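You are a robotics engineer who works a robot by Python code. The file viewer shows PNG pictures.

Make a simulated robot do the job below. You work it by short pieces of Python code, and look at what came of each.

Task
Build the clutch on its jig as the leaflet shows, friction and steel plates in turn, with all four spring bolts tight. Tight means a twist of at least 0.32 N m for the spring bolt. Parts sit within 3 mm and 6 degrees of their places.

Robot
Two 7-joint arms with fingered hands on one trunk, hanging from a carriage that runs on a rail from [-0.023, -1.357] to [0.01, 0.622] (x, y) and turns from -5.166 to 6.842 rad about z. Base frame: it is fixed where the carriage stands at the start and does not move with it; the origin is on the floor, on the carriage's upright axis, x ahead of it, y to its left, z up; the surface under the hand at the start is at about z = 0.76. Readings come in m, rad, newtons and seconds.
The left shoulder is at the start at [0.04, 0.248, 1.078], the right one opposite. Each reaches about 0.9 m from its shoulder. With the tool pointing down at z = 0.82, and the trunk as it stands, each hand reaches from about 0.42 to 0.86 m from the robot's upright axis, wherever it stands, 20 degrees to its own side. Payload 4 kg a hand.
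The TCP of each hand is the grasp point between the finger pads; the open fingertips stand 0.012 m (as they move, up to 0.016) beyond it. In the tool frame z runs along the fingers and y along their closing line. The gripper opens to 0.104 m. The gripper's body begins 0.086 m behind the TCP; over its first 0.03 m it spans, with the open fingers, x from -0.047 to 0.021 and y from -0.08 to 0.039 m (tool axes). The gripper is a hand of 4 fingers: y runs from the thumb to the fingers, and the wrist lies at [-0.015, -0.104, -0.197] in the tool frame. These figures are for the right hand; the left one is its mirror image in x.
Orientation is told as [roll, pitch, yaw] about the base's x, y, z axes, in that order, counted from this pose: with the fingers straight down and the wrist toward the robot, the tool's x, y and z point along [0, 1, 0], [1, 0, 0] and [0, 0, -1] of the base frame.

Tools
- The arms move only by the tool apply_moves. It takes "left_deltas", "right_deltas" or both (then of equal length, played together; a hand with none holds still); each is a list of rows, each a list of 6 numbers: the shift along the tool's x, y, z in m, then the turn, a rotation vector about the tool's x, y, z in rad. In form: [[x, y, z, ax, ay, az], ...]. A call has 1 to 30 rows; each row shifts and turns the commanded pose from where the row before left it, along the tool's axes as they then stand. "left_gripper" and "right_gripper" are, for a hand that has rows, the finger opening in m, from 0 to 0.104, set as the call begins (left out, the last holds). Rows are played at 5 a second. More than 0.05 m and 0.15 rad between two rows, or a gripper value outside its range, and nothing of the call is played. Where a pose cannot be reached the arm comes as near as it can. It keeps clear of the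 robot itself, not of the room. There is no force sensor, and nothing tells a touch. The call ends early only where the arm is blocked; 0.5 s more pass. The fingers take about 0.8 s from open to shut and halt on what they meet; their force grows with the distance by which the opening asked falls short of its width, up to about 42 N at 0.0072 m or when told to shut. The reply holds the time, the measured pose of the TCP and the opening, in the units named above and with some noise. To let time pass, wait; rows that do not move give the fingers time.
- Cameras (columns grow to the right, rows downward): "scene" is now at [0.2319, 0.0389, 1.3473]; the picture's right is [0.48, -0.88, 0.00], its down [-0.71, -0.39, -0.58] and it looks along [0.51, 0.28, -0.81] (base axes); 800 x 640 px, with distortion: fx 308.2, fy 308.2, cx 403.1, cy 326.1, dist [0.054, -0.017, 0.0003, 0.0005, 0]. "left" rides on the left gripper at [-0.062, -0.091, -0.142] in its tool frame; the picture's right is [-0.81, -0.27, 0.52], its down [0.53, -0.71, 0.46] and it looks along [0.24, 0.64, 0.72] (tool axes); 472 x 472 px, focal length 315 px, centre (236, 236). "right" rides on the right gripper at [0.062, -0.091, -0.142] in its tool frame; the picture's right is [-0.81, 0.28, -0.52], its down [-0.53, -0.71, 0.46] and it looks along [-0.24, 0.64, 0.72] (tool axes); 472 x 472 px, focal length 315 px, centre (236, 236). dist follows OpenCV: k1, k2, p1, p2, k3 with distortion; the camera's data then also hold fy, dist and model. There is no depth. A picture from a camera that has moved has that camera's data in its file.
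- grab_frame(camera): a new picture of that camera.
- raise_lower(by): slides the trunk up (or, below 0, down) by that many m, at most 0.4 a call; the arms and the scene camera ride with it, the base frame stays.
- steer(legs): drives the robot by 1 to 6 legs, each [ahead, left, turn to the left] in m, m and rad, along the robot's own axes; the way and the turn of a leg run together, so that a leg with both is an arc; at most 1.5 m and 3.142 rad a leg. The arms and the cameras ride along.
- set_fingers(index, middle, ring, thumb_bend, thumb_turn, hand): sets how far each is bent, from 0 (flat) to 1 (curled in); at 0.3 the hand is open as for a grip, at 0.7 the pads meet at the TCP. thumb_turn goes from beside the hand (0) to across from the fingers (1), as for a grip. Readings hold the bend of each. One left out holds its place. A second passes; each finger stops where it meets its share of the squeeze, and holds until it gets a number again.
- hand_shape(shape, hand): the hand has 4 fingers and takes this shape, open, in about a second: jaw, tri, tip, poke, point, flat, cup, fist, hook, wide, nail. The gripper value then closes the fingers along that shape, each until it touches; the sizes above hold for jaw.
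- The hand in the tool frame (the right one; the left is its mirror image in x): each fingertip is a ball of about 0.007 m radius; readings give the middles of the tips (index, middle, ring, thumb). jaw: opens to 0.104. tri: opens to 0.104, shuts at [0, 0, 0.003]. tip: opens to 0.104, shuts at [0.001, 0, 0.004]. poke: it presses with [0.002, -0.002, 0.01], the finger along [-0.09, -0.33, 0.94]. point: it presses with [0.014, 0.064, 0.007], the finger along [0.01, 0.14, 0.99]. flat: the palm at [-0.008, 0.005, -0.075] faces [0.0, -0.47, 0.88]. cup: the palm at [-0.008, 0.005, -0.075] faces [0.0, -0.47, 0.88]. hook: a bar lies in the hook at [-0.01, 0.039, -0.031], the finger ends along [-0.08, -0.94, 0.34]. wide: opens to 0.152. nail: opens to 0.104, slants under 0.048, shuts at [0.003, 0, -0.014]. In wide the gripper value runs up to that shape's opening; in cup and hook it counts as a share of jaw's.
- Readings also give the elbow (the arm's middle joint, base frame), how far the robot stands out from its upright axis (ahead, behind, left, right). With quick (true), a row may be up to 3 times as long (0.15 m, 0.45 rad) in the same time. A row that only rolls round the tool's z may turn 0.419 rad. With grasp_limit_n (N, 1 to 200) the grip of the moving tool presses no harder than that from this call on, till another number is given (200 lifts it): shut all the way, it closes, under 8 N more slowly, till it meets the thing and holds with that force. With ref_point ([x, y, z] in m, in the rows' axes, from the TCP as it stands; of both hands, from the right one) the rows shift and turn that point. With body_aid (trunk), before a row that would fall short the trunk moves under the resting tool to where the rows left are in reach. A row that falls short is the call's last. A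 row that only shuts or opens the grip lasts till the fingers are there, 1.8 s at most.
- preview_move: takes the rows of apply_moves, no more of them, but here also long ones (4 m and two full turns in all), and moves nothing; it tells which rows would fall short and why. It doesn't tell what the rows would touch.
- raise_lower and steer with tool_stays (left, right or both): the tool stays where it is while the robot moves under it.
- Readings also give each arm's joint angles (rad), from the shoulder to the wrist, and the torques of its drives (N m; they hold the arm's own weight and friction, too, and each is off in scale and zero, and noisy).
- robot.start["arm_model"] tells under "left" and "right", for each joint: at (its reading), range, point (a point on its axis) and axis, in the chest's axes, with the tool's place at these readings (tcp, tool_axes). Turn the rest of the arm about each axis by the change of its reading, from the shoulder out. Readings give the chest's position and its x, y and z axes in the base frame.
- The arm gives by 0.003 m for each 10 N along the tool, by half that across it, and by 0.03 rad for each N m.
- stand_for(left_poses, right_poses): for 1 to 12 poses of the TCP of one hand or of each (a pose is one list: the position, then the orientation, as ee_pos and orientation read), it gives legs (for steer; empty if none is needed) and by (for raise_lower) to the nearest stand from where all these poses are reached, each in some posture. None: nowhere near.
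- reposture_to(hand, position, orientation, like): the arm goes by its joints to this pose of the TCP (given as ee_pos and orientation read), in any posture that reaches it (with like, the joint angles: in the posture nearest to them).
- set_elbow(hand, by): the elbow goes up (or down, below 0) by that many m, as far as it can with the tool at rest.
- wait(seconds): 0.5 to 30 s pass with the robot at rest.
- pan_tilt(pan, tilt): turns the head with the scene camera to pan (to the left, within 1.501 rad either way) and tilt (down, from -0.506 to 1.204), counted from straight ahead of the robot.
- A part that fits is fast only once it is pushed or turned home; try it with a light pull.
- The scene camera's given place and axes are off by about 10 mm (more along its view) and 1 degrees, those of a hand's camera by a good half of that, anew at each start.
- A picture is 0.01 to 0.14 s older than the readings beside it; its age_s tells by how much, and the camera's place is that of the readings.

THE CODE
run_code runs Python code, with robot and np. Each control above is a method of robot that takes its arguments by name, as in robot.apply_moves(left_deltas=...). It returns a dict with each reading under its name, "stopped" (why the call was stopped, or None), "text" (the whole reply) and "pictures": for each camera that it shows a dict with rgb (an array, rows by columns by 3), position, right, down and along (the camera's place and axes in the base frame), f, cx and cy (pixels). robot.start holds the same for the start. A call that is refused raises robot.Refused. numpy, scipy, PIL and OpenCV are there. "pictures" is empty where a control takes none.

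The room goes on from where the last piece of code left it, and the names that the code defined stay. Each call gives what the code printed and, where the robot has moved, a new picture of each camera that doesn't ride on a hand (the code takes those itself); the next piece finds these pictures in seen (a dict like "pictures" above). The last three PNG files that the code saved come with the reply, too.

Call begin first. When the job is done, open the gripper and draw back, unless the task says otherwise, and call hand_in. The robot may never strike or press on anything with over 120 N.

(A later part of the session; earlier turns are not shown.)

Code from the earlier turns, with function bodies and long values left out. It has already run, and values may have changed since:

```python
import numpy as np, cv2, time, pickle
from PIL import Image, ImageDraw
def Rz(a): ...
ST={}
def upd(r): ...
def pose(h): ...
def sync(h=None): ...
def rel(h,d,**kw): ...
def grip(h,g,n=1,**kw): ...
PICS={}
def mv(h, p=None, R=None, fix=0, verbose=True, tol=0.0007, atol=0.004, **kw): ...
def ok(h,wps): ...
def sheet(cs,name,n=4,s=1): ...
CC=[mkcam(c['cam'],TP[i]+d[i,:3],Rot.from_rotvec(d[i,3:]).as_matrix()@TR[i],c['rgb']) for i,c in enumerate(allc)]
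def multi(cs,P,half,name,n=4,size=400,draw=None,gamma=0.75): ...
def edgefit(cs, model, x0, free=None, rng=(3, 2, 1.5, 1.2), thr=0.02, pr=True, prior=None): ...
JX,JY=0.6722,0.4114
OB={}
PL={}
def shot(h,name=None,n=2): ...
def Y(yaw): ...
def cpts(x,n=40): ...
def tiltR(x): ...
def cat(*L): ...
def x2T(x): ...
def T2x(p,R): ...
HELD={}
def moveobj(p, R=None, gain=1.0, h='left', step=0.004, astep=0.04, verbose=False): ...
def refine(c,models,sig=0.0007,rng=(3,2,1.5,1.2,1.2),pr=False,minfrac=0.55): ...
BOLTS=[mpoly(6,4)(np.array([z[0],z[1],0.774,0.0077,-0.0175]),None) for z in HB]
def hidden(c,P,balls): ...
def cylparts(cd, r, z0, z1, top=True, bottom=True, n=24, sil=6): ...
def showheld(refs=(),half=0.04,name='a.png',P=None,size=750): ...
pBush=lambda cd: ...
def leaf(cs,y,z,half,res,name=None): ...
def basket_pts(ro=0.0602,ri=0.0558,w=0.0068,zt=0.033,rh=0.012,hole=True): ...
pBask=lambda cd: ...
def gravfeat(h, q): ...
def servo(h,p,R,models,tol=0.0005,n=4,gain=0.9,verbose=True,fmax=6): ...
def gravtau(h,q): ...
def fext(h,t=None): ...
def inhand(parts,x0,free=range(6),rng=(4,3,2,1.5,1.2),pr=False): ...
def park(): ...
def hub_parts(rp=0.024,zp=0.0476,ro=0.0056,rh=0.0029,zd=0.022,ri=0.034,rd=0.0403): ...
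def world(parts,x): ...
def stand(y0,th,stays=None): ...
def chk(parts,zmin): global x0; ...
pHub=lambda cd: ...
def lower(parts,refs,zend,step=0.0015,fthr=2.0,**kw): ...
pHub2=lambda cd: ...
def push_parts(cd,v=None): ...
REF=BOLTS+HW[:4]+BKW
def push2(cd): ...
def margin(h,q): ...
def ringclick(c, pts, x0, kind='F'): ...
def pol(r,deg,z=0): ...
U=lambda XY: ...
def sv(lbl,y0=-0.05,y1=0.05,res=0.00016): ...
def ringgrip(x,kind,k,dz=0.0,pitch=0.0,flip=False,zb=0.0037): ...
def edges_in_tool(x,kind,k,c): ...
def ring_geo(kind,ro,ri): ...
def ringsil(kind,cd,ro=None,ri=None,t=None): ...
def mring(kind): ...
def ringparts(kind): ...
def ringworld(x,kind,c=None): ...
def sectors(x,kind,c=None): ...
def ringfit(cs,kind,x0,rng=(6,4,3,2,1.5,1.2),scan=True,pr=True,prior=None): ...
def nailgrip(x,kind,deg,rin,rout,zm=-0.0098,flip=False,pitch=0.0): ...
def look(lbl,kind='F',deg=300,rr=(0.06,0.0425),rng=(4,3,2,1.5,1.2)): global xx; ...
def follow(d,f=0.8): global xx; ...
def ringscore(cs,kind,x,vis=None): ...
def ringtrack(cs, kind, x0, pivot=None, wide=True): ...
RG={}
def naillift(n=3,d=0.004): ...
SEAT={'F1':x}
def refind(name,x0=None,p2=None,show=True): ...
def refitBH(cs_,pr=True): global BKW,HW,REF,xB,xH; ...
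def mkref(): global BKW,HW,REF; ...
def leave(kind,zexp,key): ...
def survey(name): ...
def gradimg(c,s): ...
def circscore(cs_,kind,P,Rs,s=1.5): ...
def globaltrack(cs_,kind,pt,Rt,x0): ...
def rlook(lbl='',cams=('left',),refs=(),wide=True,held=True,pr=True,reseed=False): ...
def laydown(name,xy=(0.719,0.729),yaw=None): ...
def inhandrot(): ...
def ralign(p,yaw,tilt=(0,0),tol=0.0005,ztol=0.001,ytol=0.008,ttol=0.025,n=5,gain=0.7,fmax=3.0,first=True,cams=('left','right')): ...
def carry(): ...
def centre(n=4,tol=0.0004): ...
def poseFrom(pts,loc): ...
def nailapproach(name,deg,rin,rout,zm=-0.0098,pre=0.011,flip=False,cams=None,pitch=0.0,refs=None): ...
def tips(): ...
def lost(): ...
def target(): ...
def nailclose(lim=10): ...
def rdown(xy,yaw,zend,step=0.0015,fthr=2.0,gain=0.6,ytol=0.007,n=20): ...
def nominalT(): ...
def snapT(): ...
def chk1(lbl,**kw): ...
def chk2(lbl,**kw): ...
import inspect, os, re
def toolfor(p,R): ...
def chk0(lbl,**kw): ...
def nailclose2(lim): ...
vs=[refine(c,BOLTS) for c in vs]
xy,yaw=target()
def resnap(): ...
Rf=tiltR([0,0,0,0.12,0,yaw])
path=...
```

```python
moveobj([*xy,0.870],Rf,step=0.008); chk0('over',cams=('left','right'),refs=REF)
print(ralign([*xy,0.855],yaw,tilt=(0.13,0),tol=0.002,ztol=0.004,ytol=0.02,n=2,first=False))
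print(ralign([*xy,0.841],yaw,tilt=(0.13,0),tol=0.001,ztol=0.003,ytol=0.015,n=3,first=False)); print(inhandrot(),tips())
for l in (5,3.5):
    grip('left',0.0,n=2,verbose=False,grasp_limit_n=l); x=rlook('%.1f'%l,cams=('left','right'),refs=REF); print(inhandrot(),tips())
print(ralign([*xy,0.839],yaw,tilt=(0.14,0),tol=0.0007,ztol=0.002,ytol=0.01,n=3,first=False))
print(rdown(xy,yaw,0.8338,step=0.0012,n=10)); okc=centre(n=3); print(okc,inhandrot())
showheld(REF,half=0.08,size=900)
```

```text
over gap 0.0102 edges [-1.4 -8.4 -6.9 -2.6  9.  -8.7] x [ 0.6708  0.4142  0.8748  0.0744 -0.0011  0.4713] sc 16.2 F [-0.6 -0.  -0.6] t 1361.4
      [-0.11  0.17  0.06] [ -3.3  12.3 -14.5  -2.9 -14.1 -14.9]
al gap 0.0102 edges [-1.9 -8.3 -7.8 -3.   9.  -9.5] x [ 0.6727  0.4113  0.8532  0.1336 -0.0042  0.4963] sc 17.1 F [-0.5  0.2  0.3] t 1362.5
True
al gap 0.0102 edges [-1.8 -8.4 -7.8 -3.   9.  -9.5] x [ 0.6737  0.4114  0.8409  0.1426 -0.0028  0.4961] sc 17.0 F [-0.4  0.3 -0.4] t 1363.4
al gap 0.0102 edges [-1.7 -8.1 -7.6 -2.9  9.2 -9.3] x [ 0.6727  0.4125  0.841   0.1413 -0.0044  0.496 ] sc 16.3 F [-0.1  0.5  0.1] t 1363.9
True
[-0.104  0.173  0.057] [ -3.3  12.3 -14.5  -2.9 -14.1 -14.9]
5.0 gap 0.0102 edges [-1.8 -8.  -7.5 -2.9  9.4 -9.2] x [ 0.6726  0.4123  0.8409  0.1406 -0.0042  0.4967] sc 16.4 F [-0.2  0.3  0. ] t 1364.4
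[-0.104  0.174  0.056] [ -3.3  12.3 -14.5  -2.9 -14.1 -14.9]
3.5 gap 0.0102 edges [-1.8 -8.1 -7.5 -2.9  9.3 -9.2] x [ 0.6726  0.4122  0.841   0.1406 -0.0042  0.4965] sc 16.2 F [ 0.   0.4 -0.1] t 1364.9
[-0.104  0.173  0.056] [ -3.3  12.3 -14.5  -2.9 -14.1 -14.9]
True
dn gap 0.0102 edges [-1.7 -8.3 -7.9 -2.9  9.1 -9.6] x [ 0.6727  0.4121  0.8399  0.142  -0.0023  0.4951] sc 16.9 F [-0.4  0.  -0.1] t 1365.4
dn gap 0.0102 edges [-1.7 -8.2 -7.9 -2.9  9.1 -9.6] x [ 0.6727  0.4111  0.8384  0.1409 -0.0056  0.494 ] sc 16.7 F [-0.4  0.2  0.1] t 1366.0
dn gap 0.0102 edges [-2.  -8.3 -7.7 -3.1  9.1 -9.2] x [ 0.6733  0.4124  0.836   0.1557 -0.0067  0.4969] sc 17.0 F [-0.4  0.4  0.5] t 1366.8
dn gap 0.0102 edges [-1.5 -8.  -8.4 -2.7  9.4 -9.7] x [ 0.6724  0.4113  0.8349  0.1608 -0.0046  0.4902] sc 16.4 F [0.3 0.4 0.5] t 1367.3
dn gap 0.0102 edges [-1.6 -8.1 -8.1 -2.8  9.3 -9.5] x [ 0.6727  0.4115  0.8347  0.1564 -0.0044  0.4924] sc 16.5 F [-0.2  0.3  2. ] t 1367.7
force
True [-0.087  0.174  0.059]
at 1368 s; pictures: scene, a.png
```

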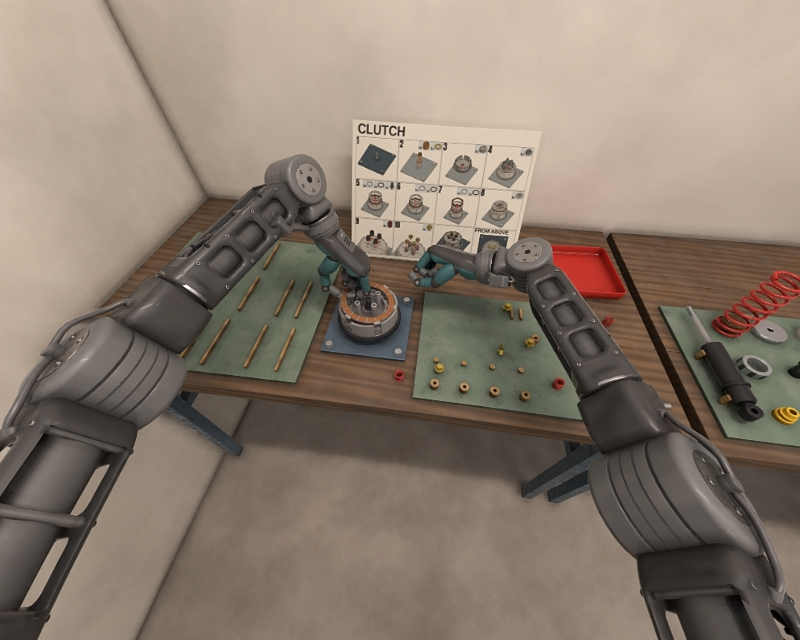

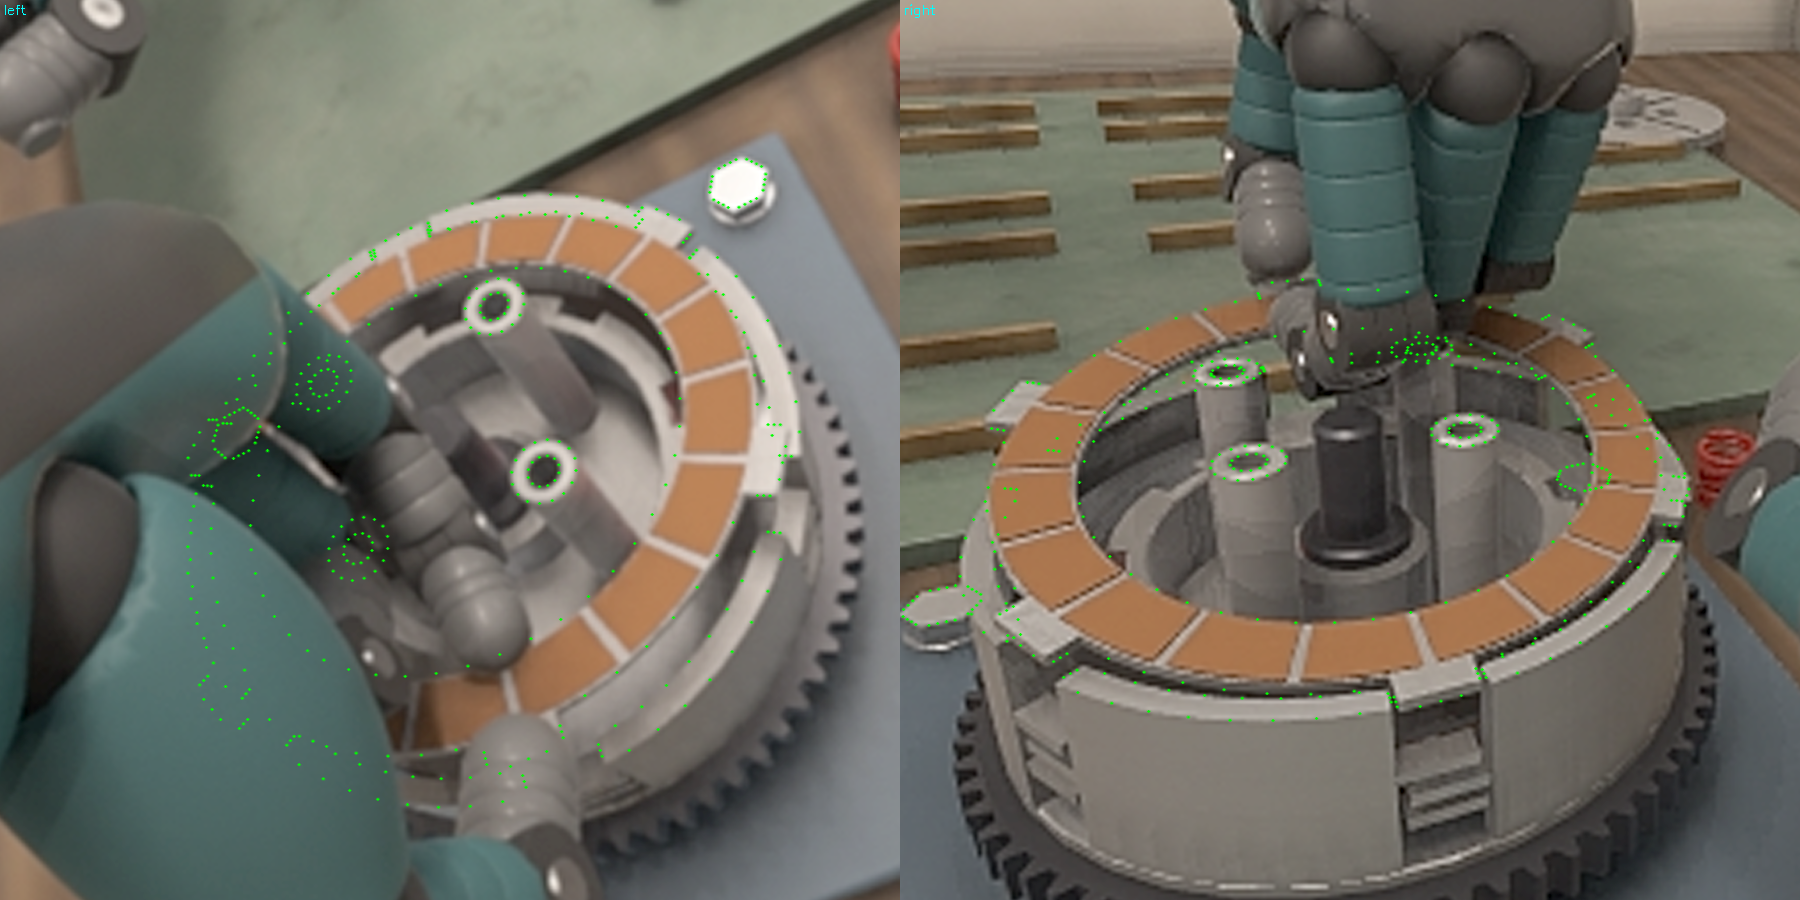

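```python
grip('left',0.022,n=2,grasp_limit_n=5); RG['shut']=False; print(fext('left'))
a,b=[refine(shot(k),REF) for k in('left','right')]
multi([('L',a),('R',b)],[JX,JY,0.82],0.075,'a.png',n=2,size=900)
```

```text
left p [0.6744 0.4653 0.8331] o [-0.163  0.246 -1.55 ] gap 0.0212 err mm [-0.4  0.1  0.7] mrad [-3. -2. -1.] t 1368.8
[-0.1886  0.1318  2.0673]
at 1369 s; pictures: scene, a.png
```

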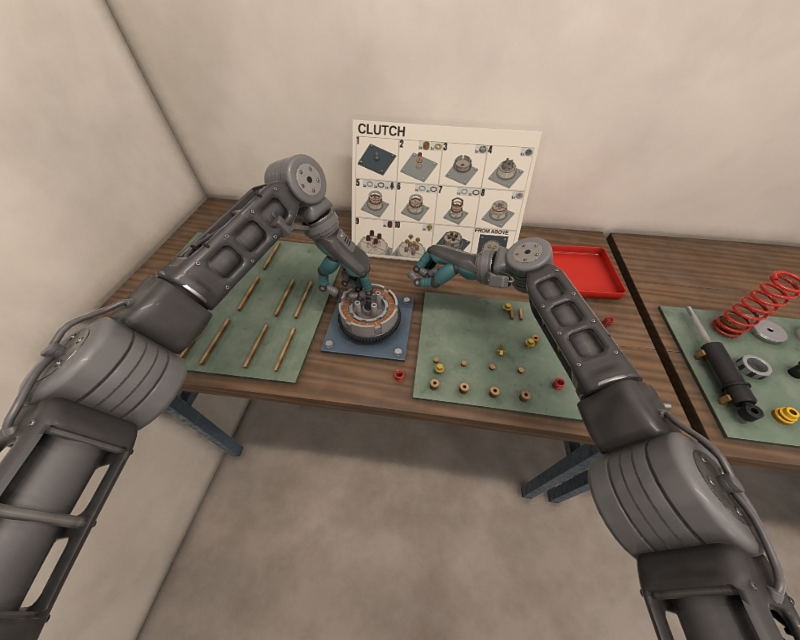

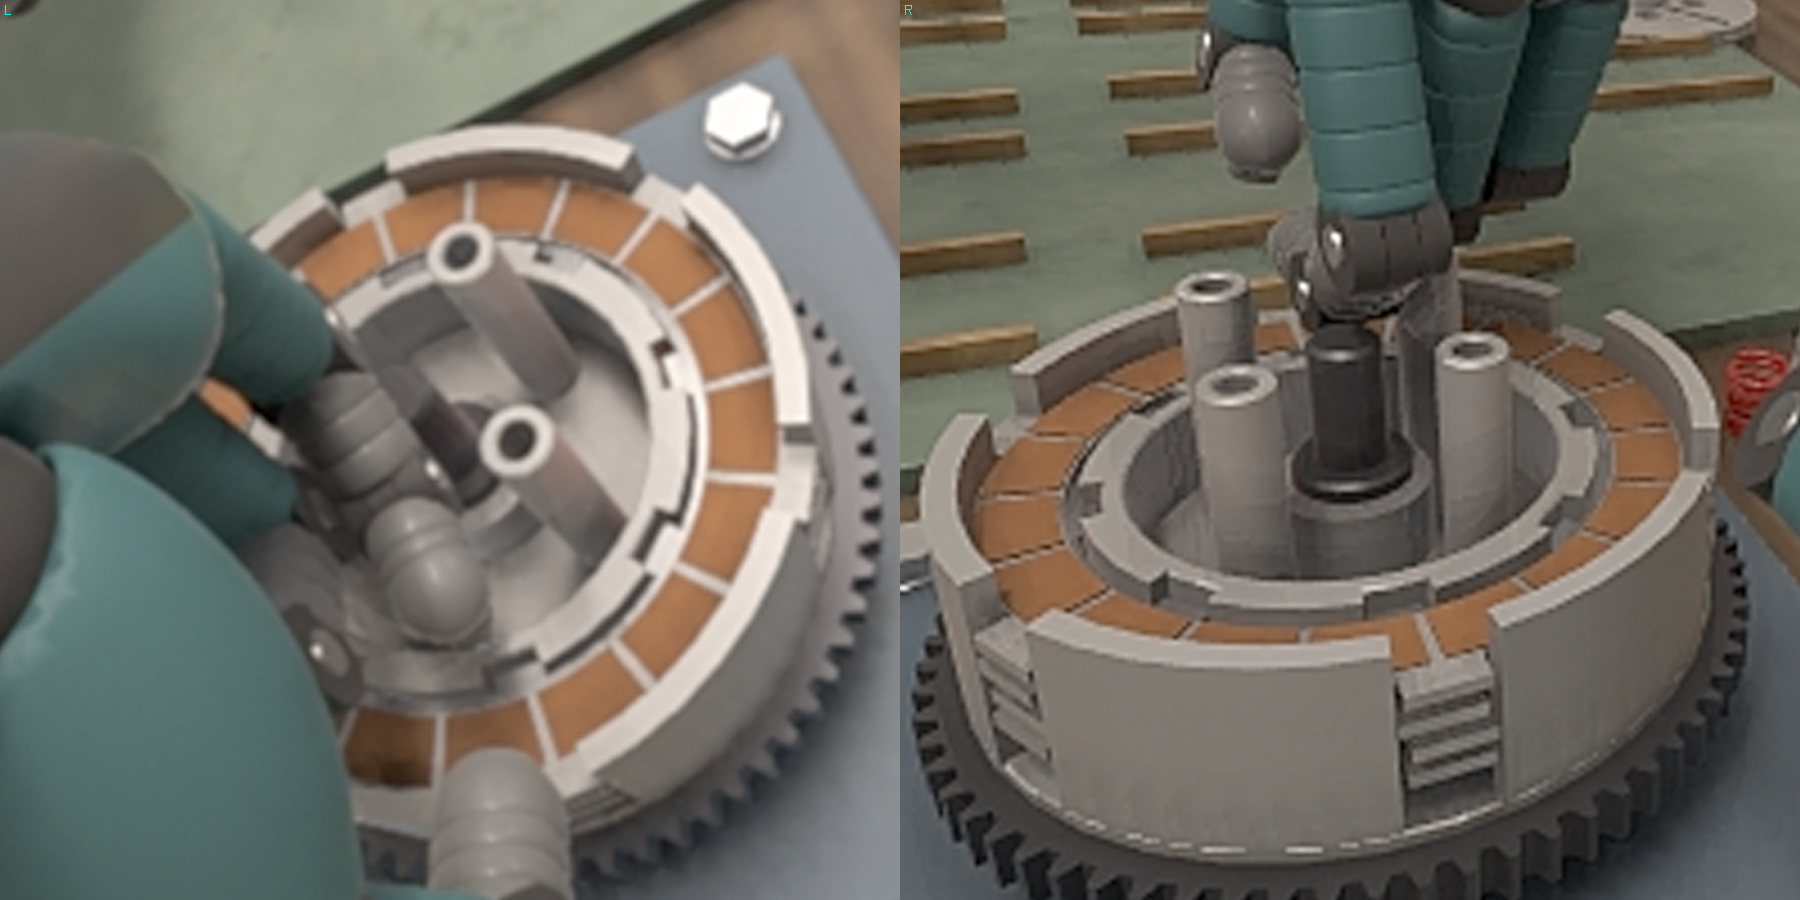

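```python
leave('F',0.8175,'F4'); print(SEAT['F4'])
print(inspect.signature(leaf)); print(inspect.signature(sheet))
print([k for k in PICS.keys()][:80]); print({k:v for k,v in OB.items()})
print([f for f in sorted(os.listdir('.')) if f.endswith('.png')])
```

```text
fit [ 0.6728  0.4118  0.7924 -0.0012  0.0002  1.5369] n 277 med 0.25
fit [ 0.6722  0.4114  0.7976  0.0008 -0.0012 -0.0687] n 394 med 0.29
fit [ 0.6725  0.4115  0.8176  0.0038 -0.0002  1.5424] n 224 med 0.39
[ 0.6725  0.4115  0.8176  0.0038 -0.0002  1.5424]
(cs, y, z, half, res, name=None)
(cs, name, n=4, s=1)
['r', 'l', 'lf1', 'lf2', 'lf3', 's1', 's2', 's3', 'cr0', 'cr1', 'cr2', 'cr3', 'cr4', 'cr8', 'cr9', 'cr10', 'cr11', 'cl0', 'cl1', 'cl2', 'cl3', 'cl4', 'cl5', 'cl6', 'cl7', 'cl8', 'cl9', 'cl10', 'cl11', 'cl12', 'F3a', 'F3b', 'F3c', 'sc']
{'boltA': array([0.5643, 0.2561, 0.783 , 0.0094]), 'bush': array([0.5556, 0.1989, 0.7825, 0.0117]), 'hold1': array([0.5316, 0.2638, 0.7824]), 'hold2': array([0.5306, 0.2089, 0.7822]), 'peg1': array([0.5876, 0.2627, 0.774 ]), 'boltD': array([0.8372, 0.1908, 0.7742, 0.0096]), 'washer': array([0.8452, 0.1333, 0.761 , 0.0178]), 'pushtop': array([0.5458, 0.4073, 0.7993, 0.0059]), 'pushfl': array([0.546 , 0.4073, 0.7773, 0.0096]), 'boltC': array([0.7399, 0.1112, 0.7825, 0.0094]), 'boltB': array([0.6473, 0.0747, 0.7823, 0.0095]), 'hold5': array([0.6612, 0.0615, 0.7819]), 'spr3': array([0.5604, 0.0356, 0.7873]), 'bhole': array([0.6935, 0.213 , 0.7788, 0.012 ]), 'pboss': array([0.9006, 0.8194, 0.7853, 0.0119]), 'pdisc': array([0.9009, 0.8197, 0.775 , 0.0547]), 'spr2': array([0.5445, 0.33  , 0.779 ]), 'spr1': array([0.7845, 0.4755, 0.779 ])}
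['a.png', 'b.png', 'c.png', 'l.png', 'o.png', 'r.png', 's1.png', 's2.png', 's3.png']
at 1371 s; pictures: scene, b.png
```

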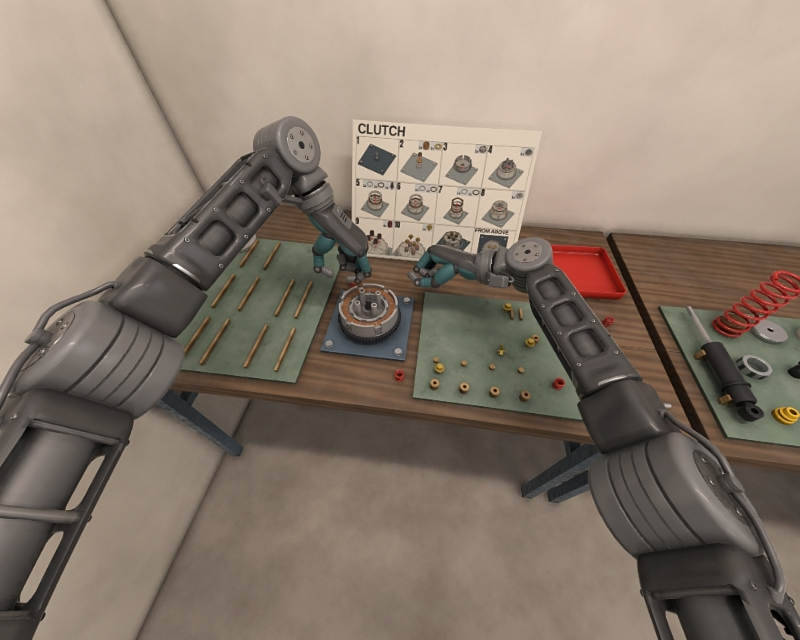

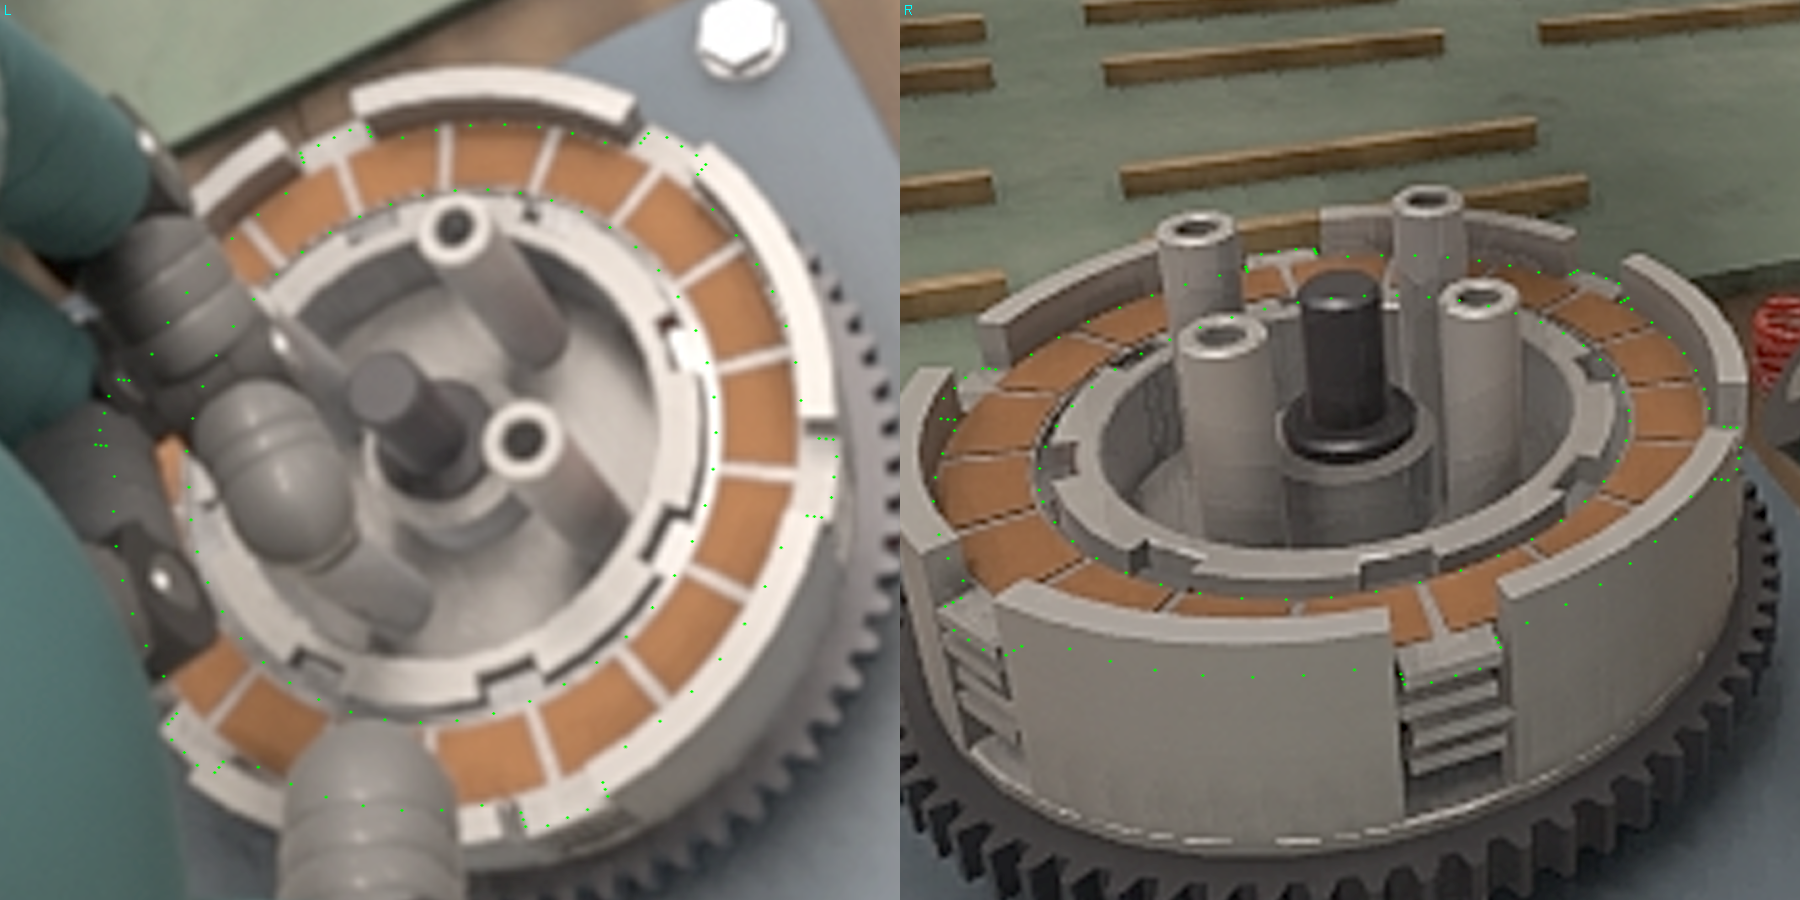

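```python
mv('left',[0.66,0.60,0.90],Y(-0.3),verbose=False)
ims=[cv2.resize(PICS[k]['rgb'],None,fx=2,fy=2,interpolation=cv2.INTER_CUBIC) for k in ('lf1','lf2','lf3')]
Image.fromarray(np.hstack(ims[:2])).save('a.png'); Image.fromarray(ims[2]).save('b.png')
multi([(i,c) for i,c in enumerate(CC)],[0.9007,0.8195,0.776],0.07,'c.png',n=4,size=480)
```

```text
at 1374 s; pictures: scene, a.png, b.png, c.png
```

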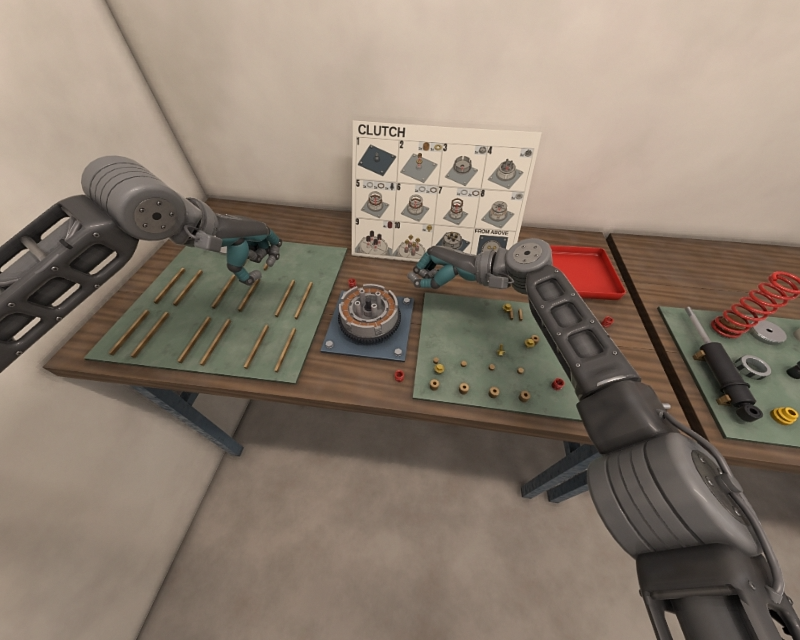

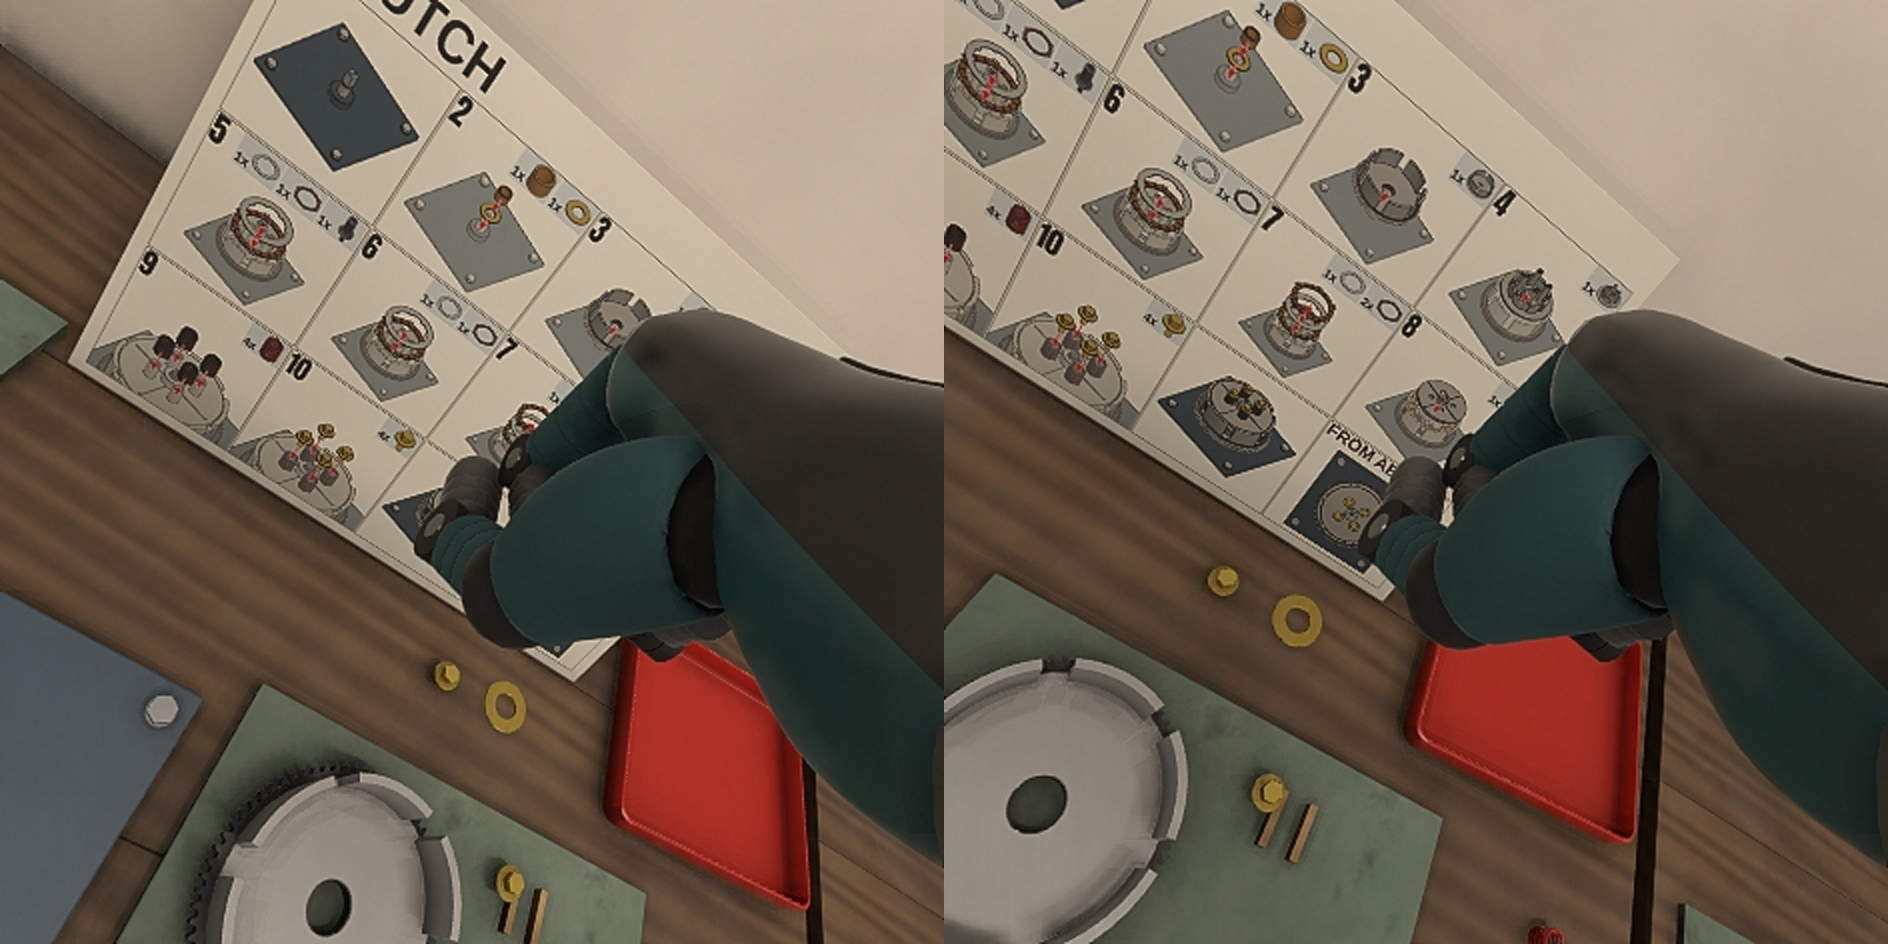

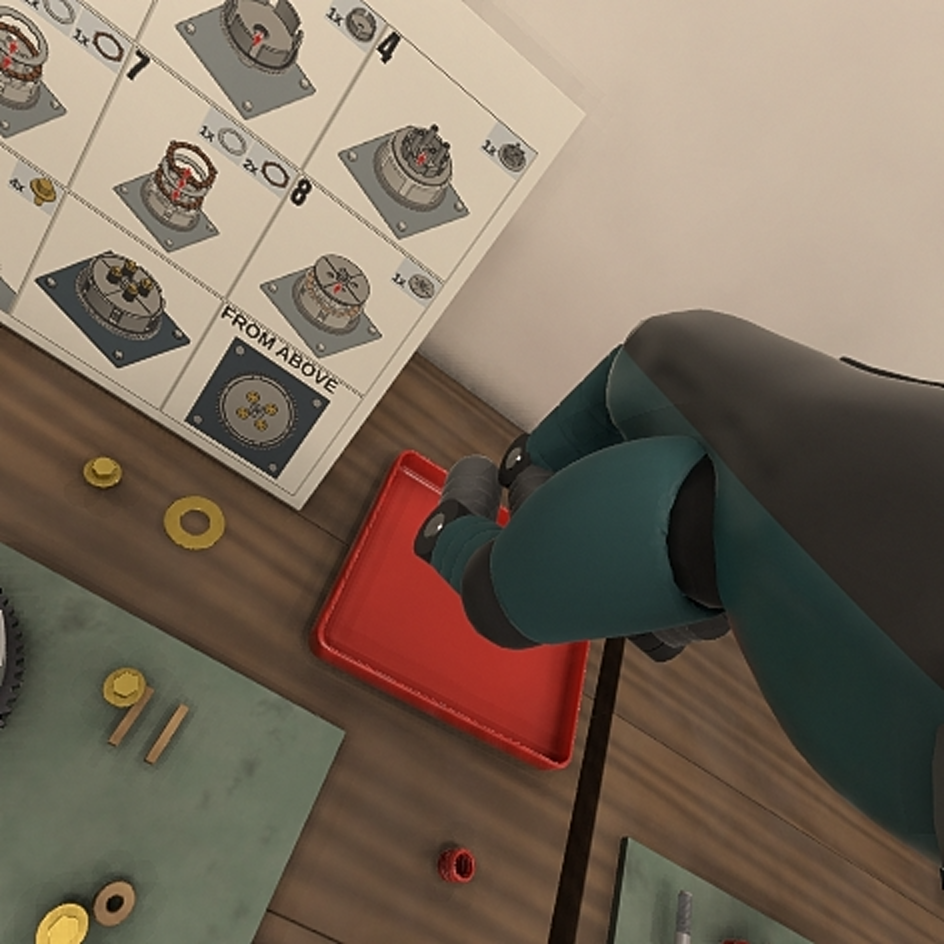

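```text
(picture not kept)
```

```python
OBSB=(pose('right')[0].copy(),pose('right')[1].copy())
sync('right'); rel('right',[-0.04,-0.02,0.09],step=0.03)
upd(robot.hand_shape(shape='tip',hand='left')); sync('left')
mv('left',[0.68,0.60,0.90],Y(0.6),grip=0.05)
print({k:v for k,v in ST.items() if 'elbow' in k or 'stands' in k or 'out' in k})
stand(0.42,-0.38); print({k:v for k,v in ST.items() if 'elbow' in k})
stand(0.55,-0.7); print({k:v for k,v in ST.items() if 'elbow' in k}); sync('left'); sync('right')
print(ok('left',[([0.85,0.80,0.87],Y(0.475)),([0.9007,0.8195,0.83],Y(0.475)),([0.9007,0.8195,0.785],Y(0.475))]))
```

```text
right p [0.6756 0.3019 0.9329] o [ 0.6   -0.394  0.747] gap 0.0001 err mm [-0.9  1.2 -0.6] mrad [ 0. -3. -1.] t 1374.9
left p [0.6775 0.6    0.8983] o [0.001 0.002 0.598] gap 0.0489 err mm [-2.5  0.  -1.7] mrad [-0.  2. -2.] t 1377.9
{'left_elbow': [0.3192, 0.7603, 0.9926], 'right_elbow': [0.329, -0.035, 0.9727], 'stands out': [0.743, 0.094, 0.556, 0.4], "left joints allow a turn about the tool's z of": [2.443, -1.571], 'right hand out of reach, approached as far as the arm can': 'row 4 (row 4: the arm is stretched; short by 0.003 m and 0.0 rad)', "right joints allow a turn about the tool's z of": [2.094, -0.524]}
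[] None [0.0082, 0.421, 1.0182] [0.0091, 0.4187, -0.379] [0.7346, 0.505, 0.8994] [0.6471, 0.2199, 0.9325]
{'left_elbow': [0.4336, 0.765, 0.9926], 'right_elbow': [0.2197, -0.0086, 0.9692]}
[] None [0.0088, 0.5493, 1.0182] [0.0106, 0.5512, -0.685] [0.7262, 0.4109, 0.8989] [0.5588, 0.1653, 0.9327]
{'left_elbow': [0.5224, 0.746, 0.9941], 'right_elbow': [0.0825, 0.0798, 0.9698]}
True
at 1383 s; pictures: scene
```

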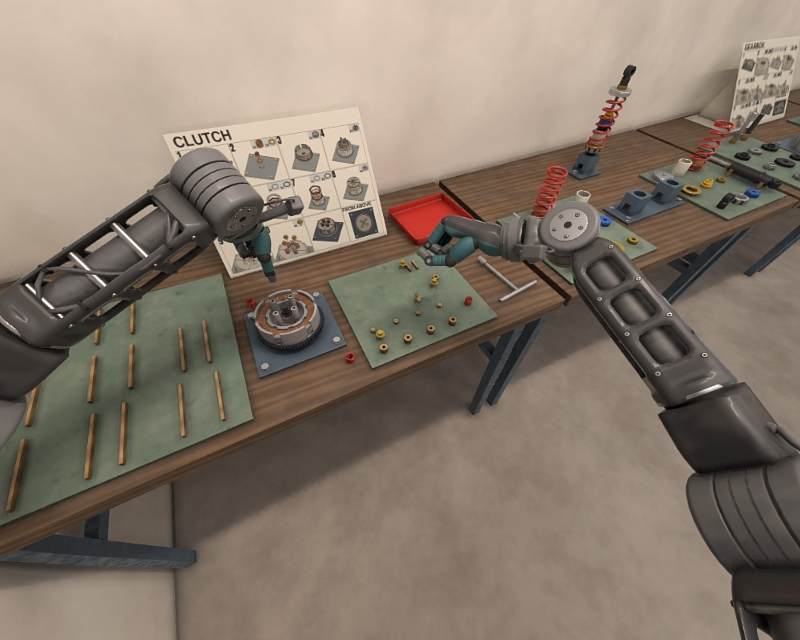

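```python
vs=[]
for p,yw in (([0.76,0.62,0.90],0.3),([0.82,0.74,0.88],0.475),([0.845,0.80,0.86],0.9),([0.885,0.81,0.84],0.475)):
    mv('left',p,Y(yw),verbose=False); print(pose('left')[0],ST['left_elbow']); vs.append(shot('left'))
    if ST['left_elbow'][1]>0.90: break
multi([(i,v) for i,v in enumerate(vs)],[0.9007,0.8195,0.776],0.07,'a.png',n=2,size=800)
```

```text
[0.76   0.6167 0.8998] [0.471, 0.8895, 1.0021]
[0.8191 0.7407 0.8795] [0.4479, 0.9251, 1.0101]
at 1387 s; pictures: scene, a.png
```

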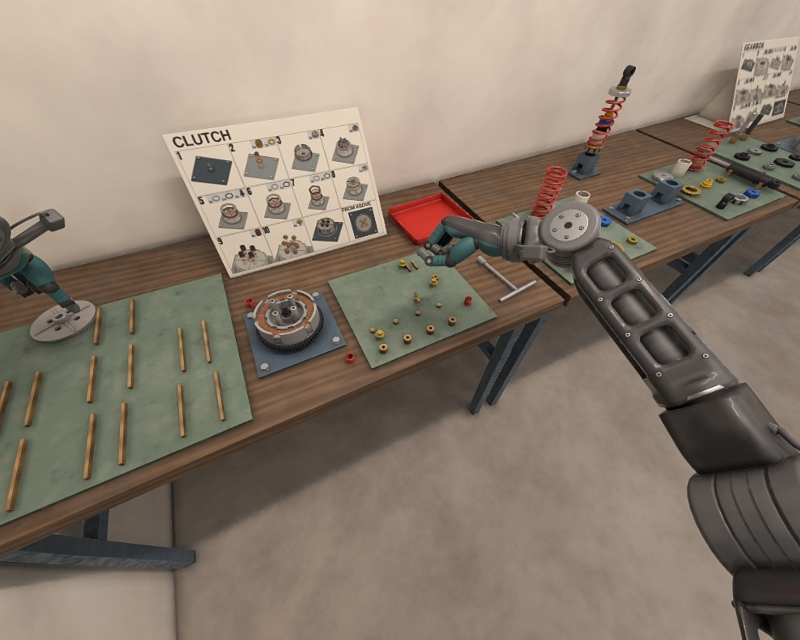

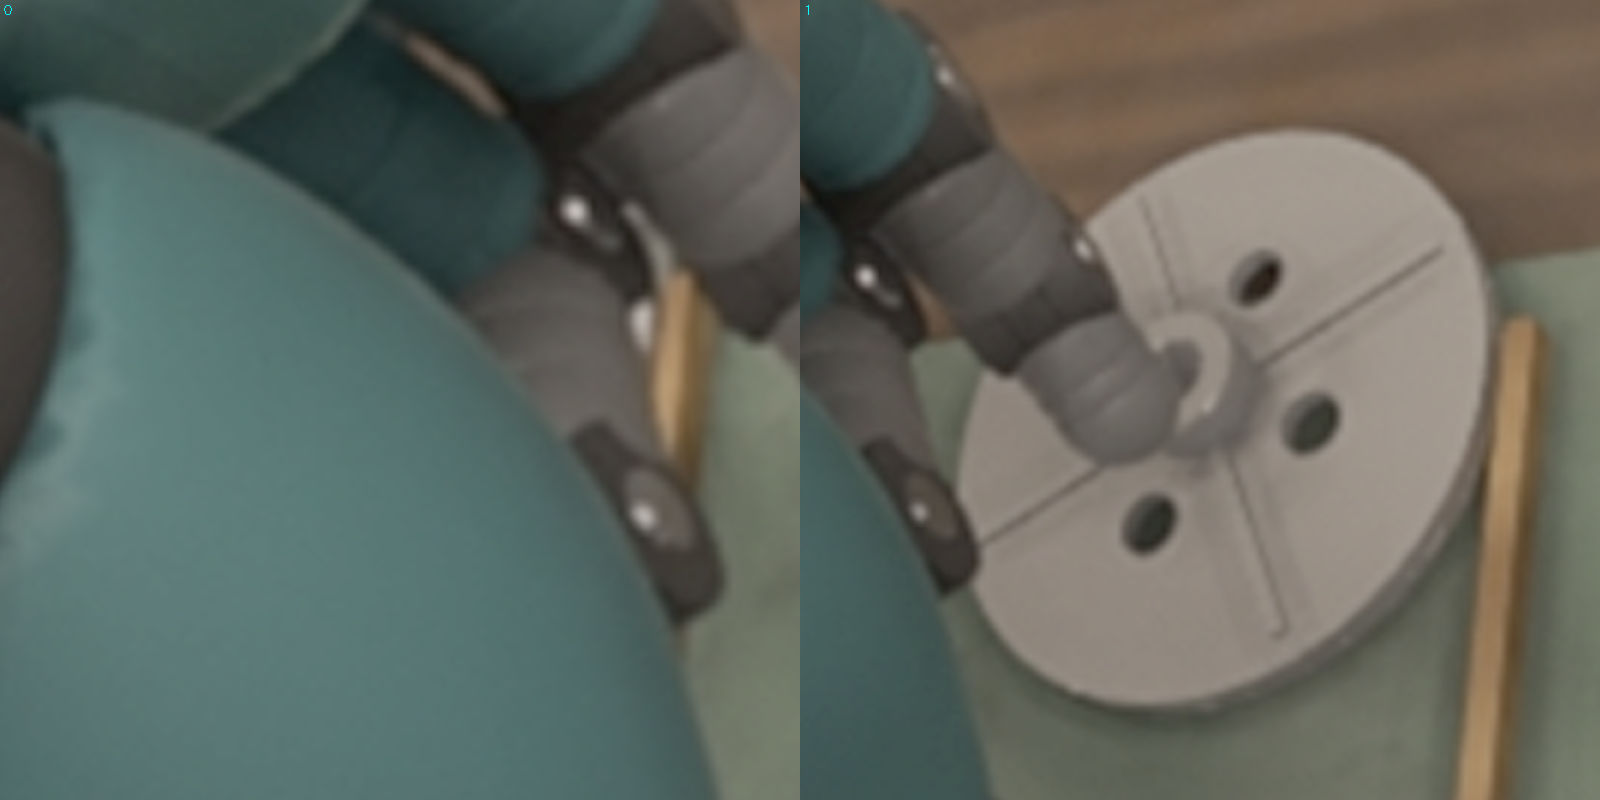

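```python
vs=vs[1:]
for p,yw in (([0.85,0.755,0.87],0.475),([0.875,0.78,0.855],0.6),([0.895,0.812,0.83],0.475)):
    mv('left',p,Y(yw),verbose=False,step=0.02); print(pose('left')[0],ST['left_elbow']); vs.append(shot('left'))
    if ST['left_elbow'][1]>0.93: break
PP=dict(r=0.0547,rb=0.0119,hb=0.0105,rh=0.0058,ri=0.006)
def pp_list():
    L=[cpts([0,0,0,PP['r']],96),cpts([0,0,PP['hb'],PP['rb']],32),cpts([0,0,PP['hb'],PP['ri']],20)]
    for k in range(4): L.append(cpts([0.024*np.cos(k*np.pi/2),0.024*np.sin(k*np.pi/2),0,PP['rh']],20))
    return L
def pPP(cd): return cat(*pp_list())
def mPP(x,c):
    P,T=cat(*pp_list()); R=tiltR(x); return x[:3]+P@R.T,T@R.T
xP=edgefit(vs+[CC[i] for i in (23,24,25,27)],mPP,[0.9007,0.8195,0.775,0,0,-0.31],rng=(3,2,1.5,1.2))
xP=edgefit(vs,mPP,xP,rng=(3,2,1.5,1.2),free=(0,1,2,5))
multi([(i,v) for i,v in enumerate(vs)],xP[:3],0.07,'a.png',n=2,size=800,draw=[mPP(xP,None)[0]])
```

```text
[0.8494 0.7567 0.8718] [0.4608, 0.9116, 1.0085]
[0.877  0.7791 0.8549] [0.475, 0.8909, 0.9989]
[0.8946 0.8131 0.8283] [0.4654, 0.8995, 0.9983]
fit [ 0.9012  0.8201  0.7749 -0.0004 -0.0028 -0.3009] n 1675 med 0.33
Traceback (most recent call last):
  File "code226", line 14, in <module>
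    xP=edgefit(vs,mPP,xP,rng=(3,2,1.5,1.2),free=(0,1,2,5))
IndexError: too many indices for array: array is 1-dimensional, but 4 were indexed
at 1390 s; pictures: scene
```

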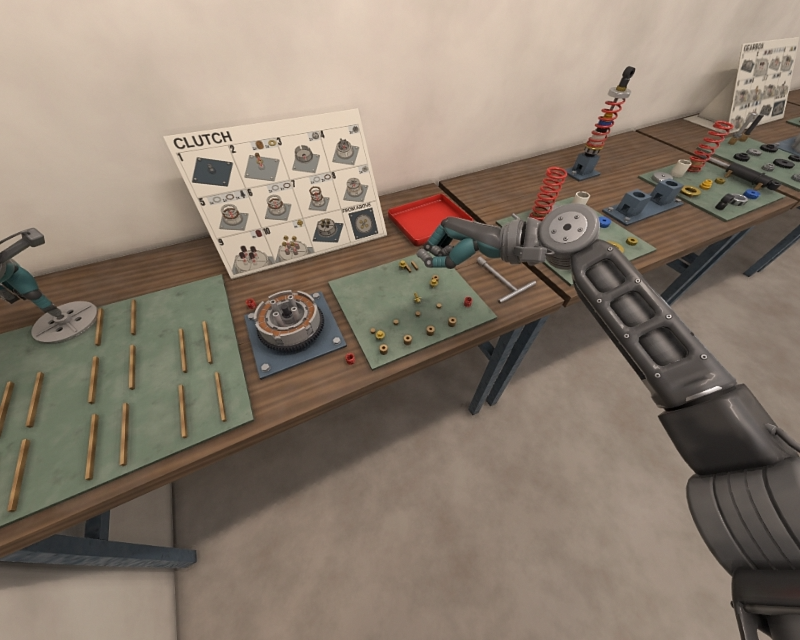

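```python
def mPPs(x,c):
    PP.update(r=x[6],rb=x[7],hb=x[8],rh=x[9],ri=x[10]); return mPP(x[:6],c)
y=edgefit(vs,mPPs,[*xP,0.0547,0.0119,0.0105,0.0058,0.006],rng=(3,2,1.5,1.2),free=[0,1,2,5,6,7,8,9,10]); mPPs(y,None); xP=y[:6]; print(PP)
multi([(i,v) for i,v in enumerate(vs)],xP[:3],0.07,'a.png',n=2,size=800,draw=[mPP(xP,None)[0]])
print(ST['left_fingertips'],ST['left_finger_gap'])
```

```text
fit [ 0.9013  0.8205  0.7749 -0.0004 -0.0028 -0.301   0.0546  0.0121  0.0103  0.0055  0.0063] n 815 med 0.35
{'r': np.float64(0.05460213006326295), 'rb': np.float64(0.012091836351918142), 'hb': np.float64(0.0103074358520332), 'rh': np.float64(0.005465485490718127), 'ri': np.float64(0.006310111495060784)}
[[0.0003, 0.0315, 0.0041], [0.0089, -0.0044, -0.047], [0.025, -0.0069, -0.0547], [0.0004, -0.0327, 0.0025]] 0.0491
at 1390 s; pictures: a.png
```

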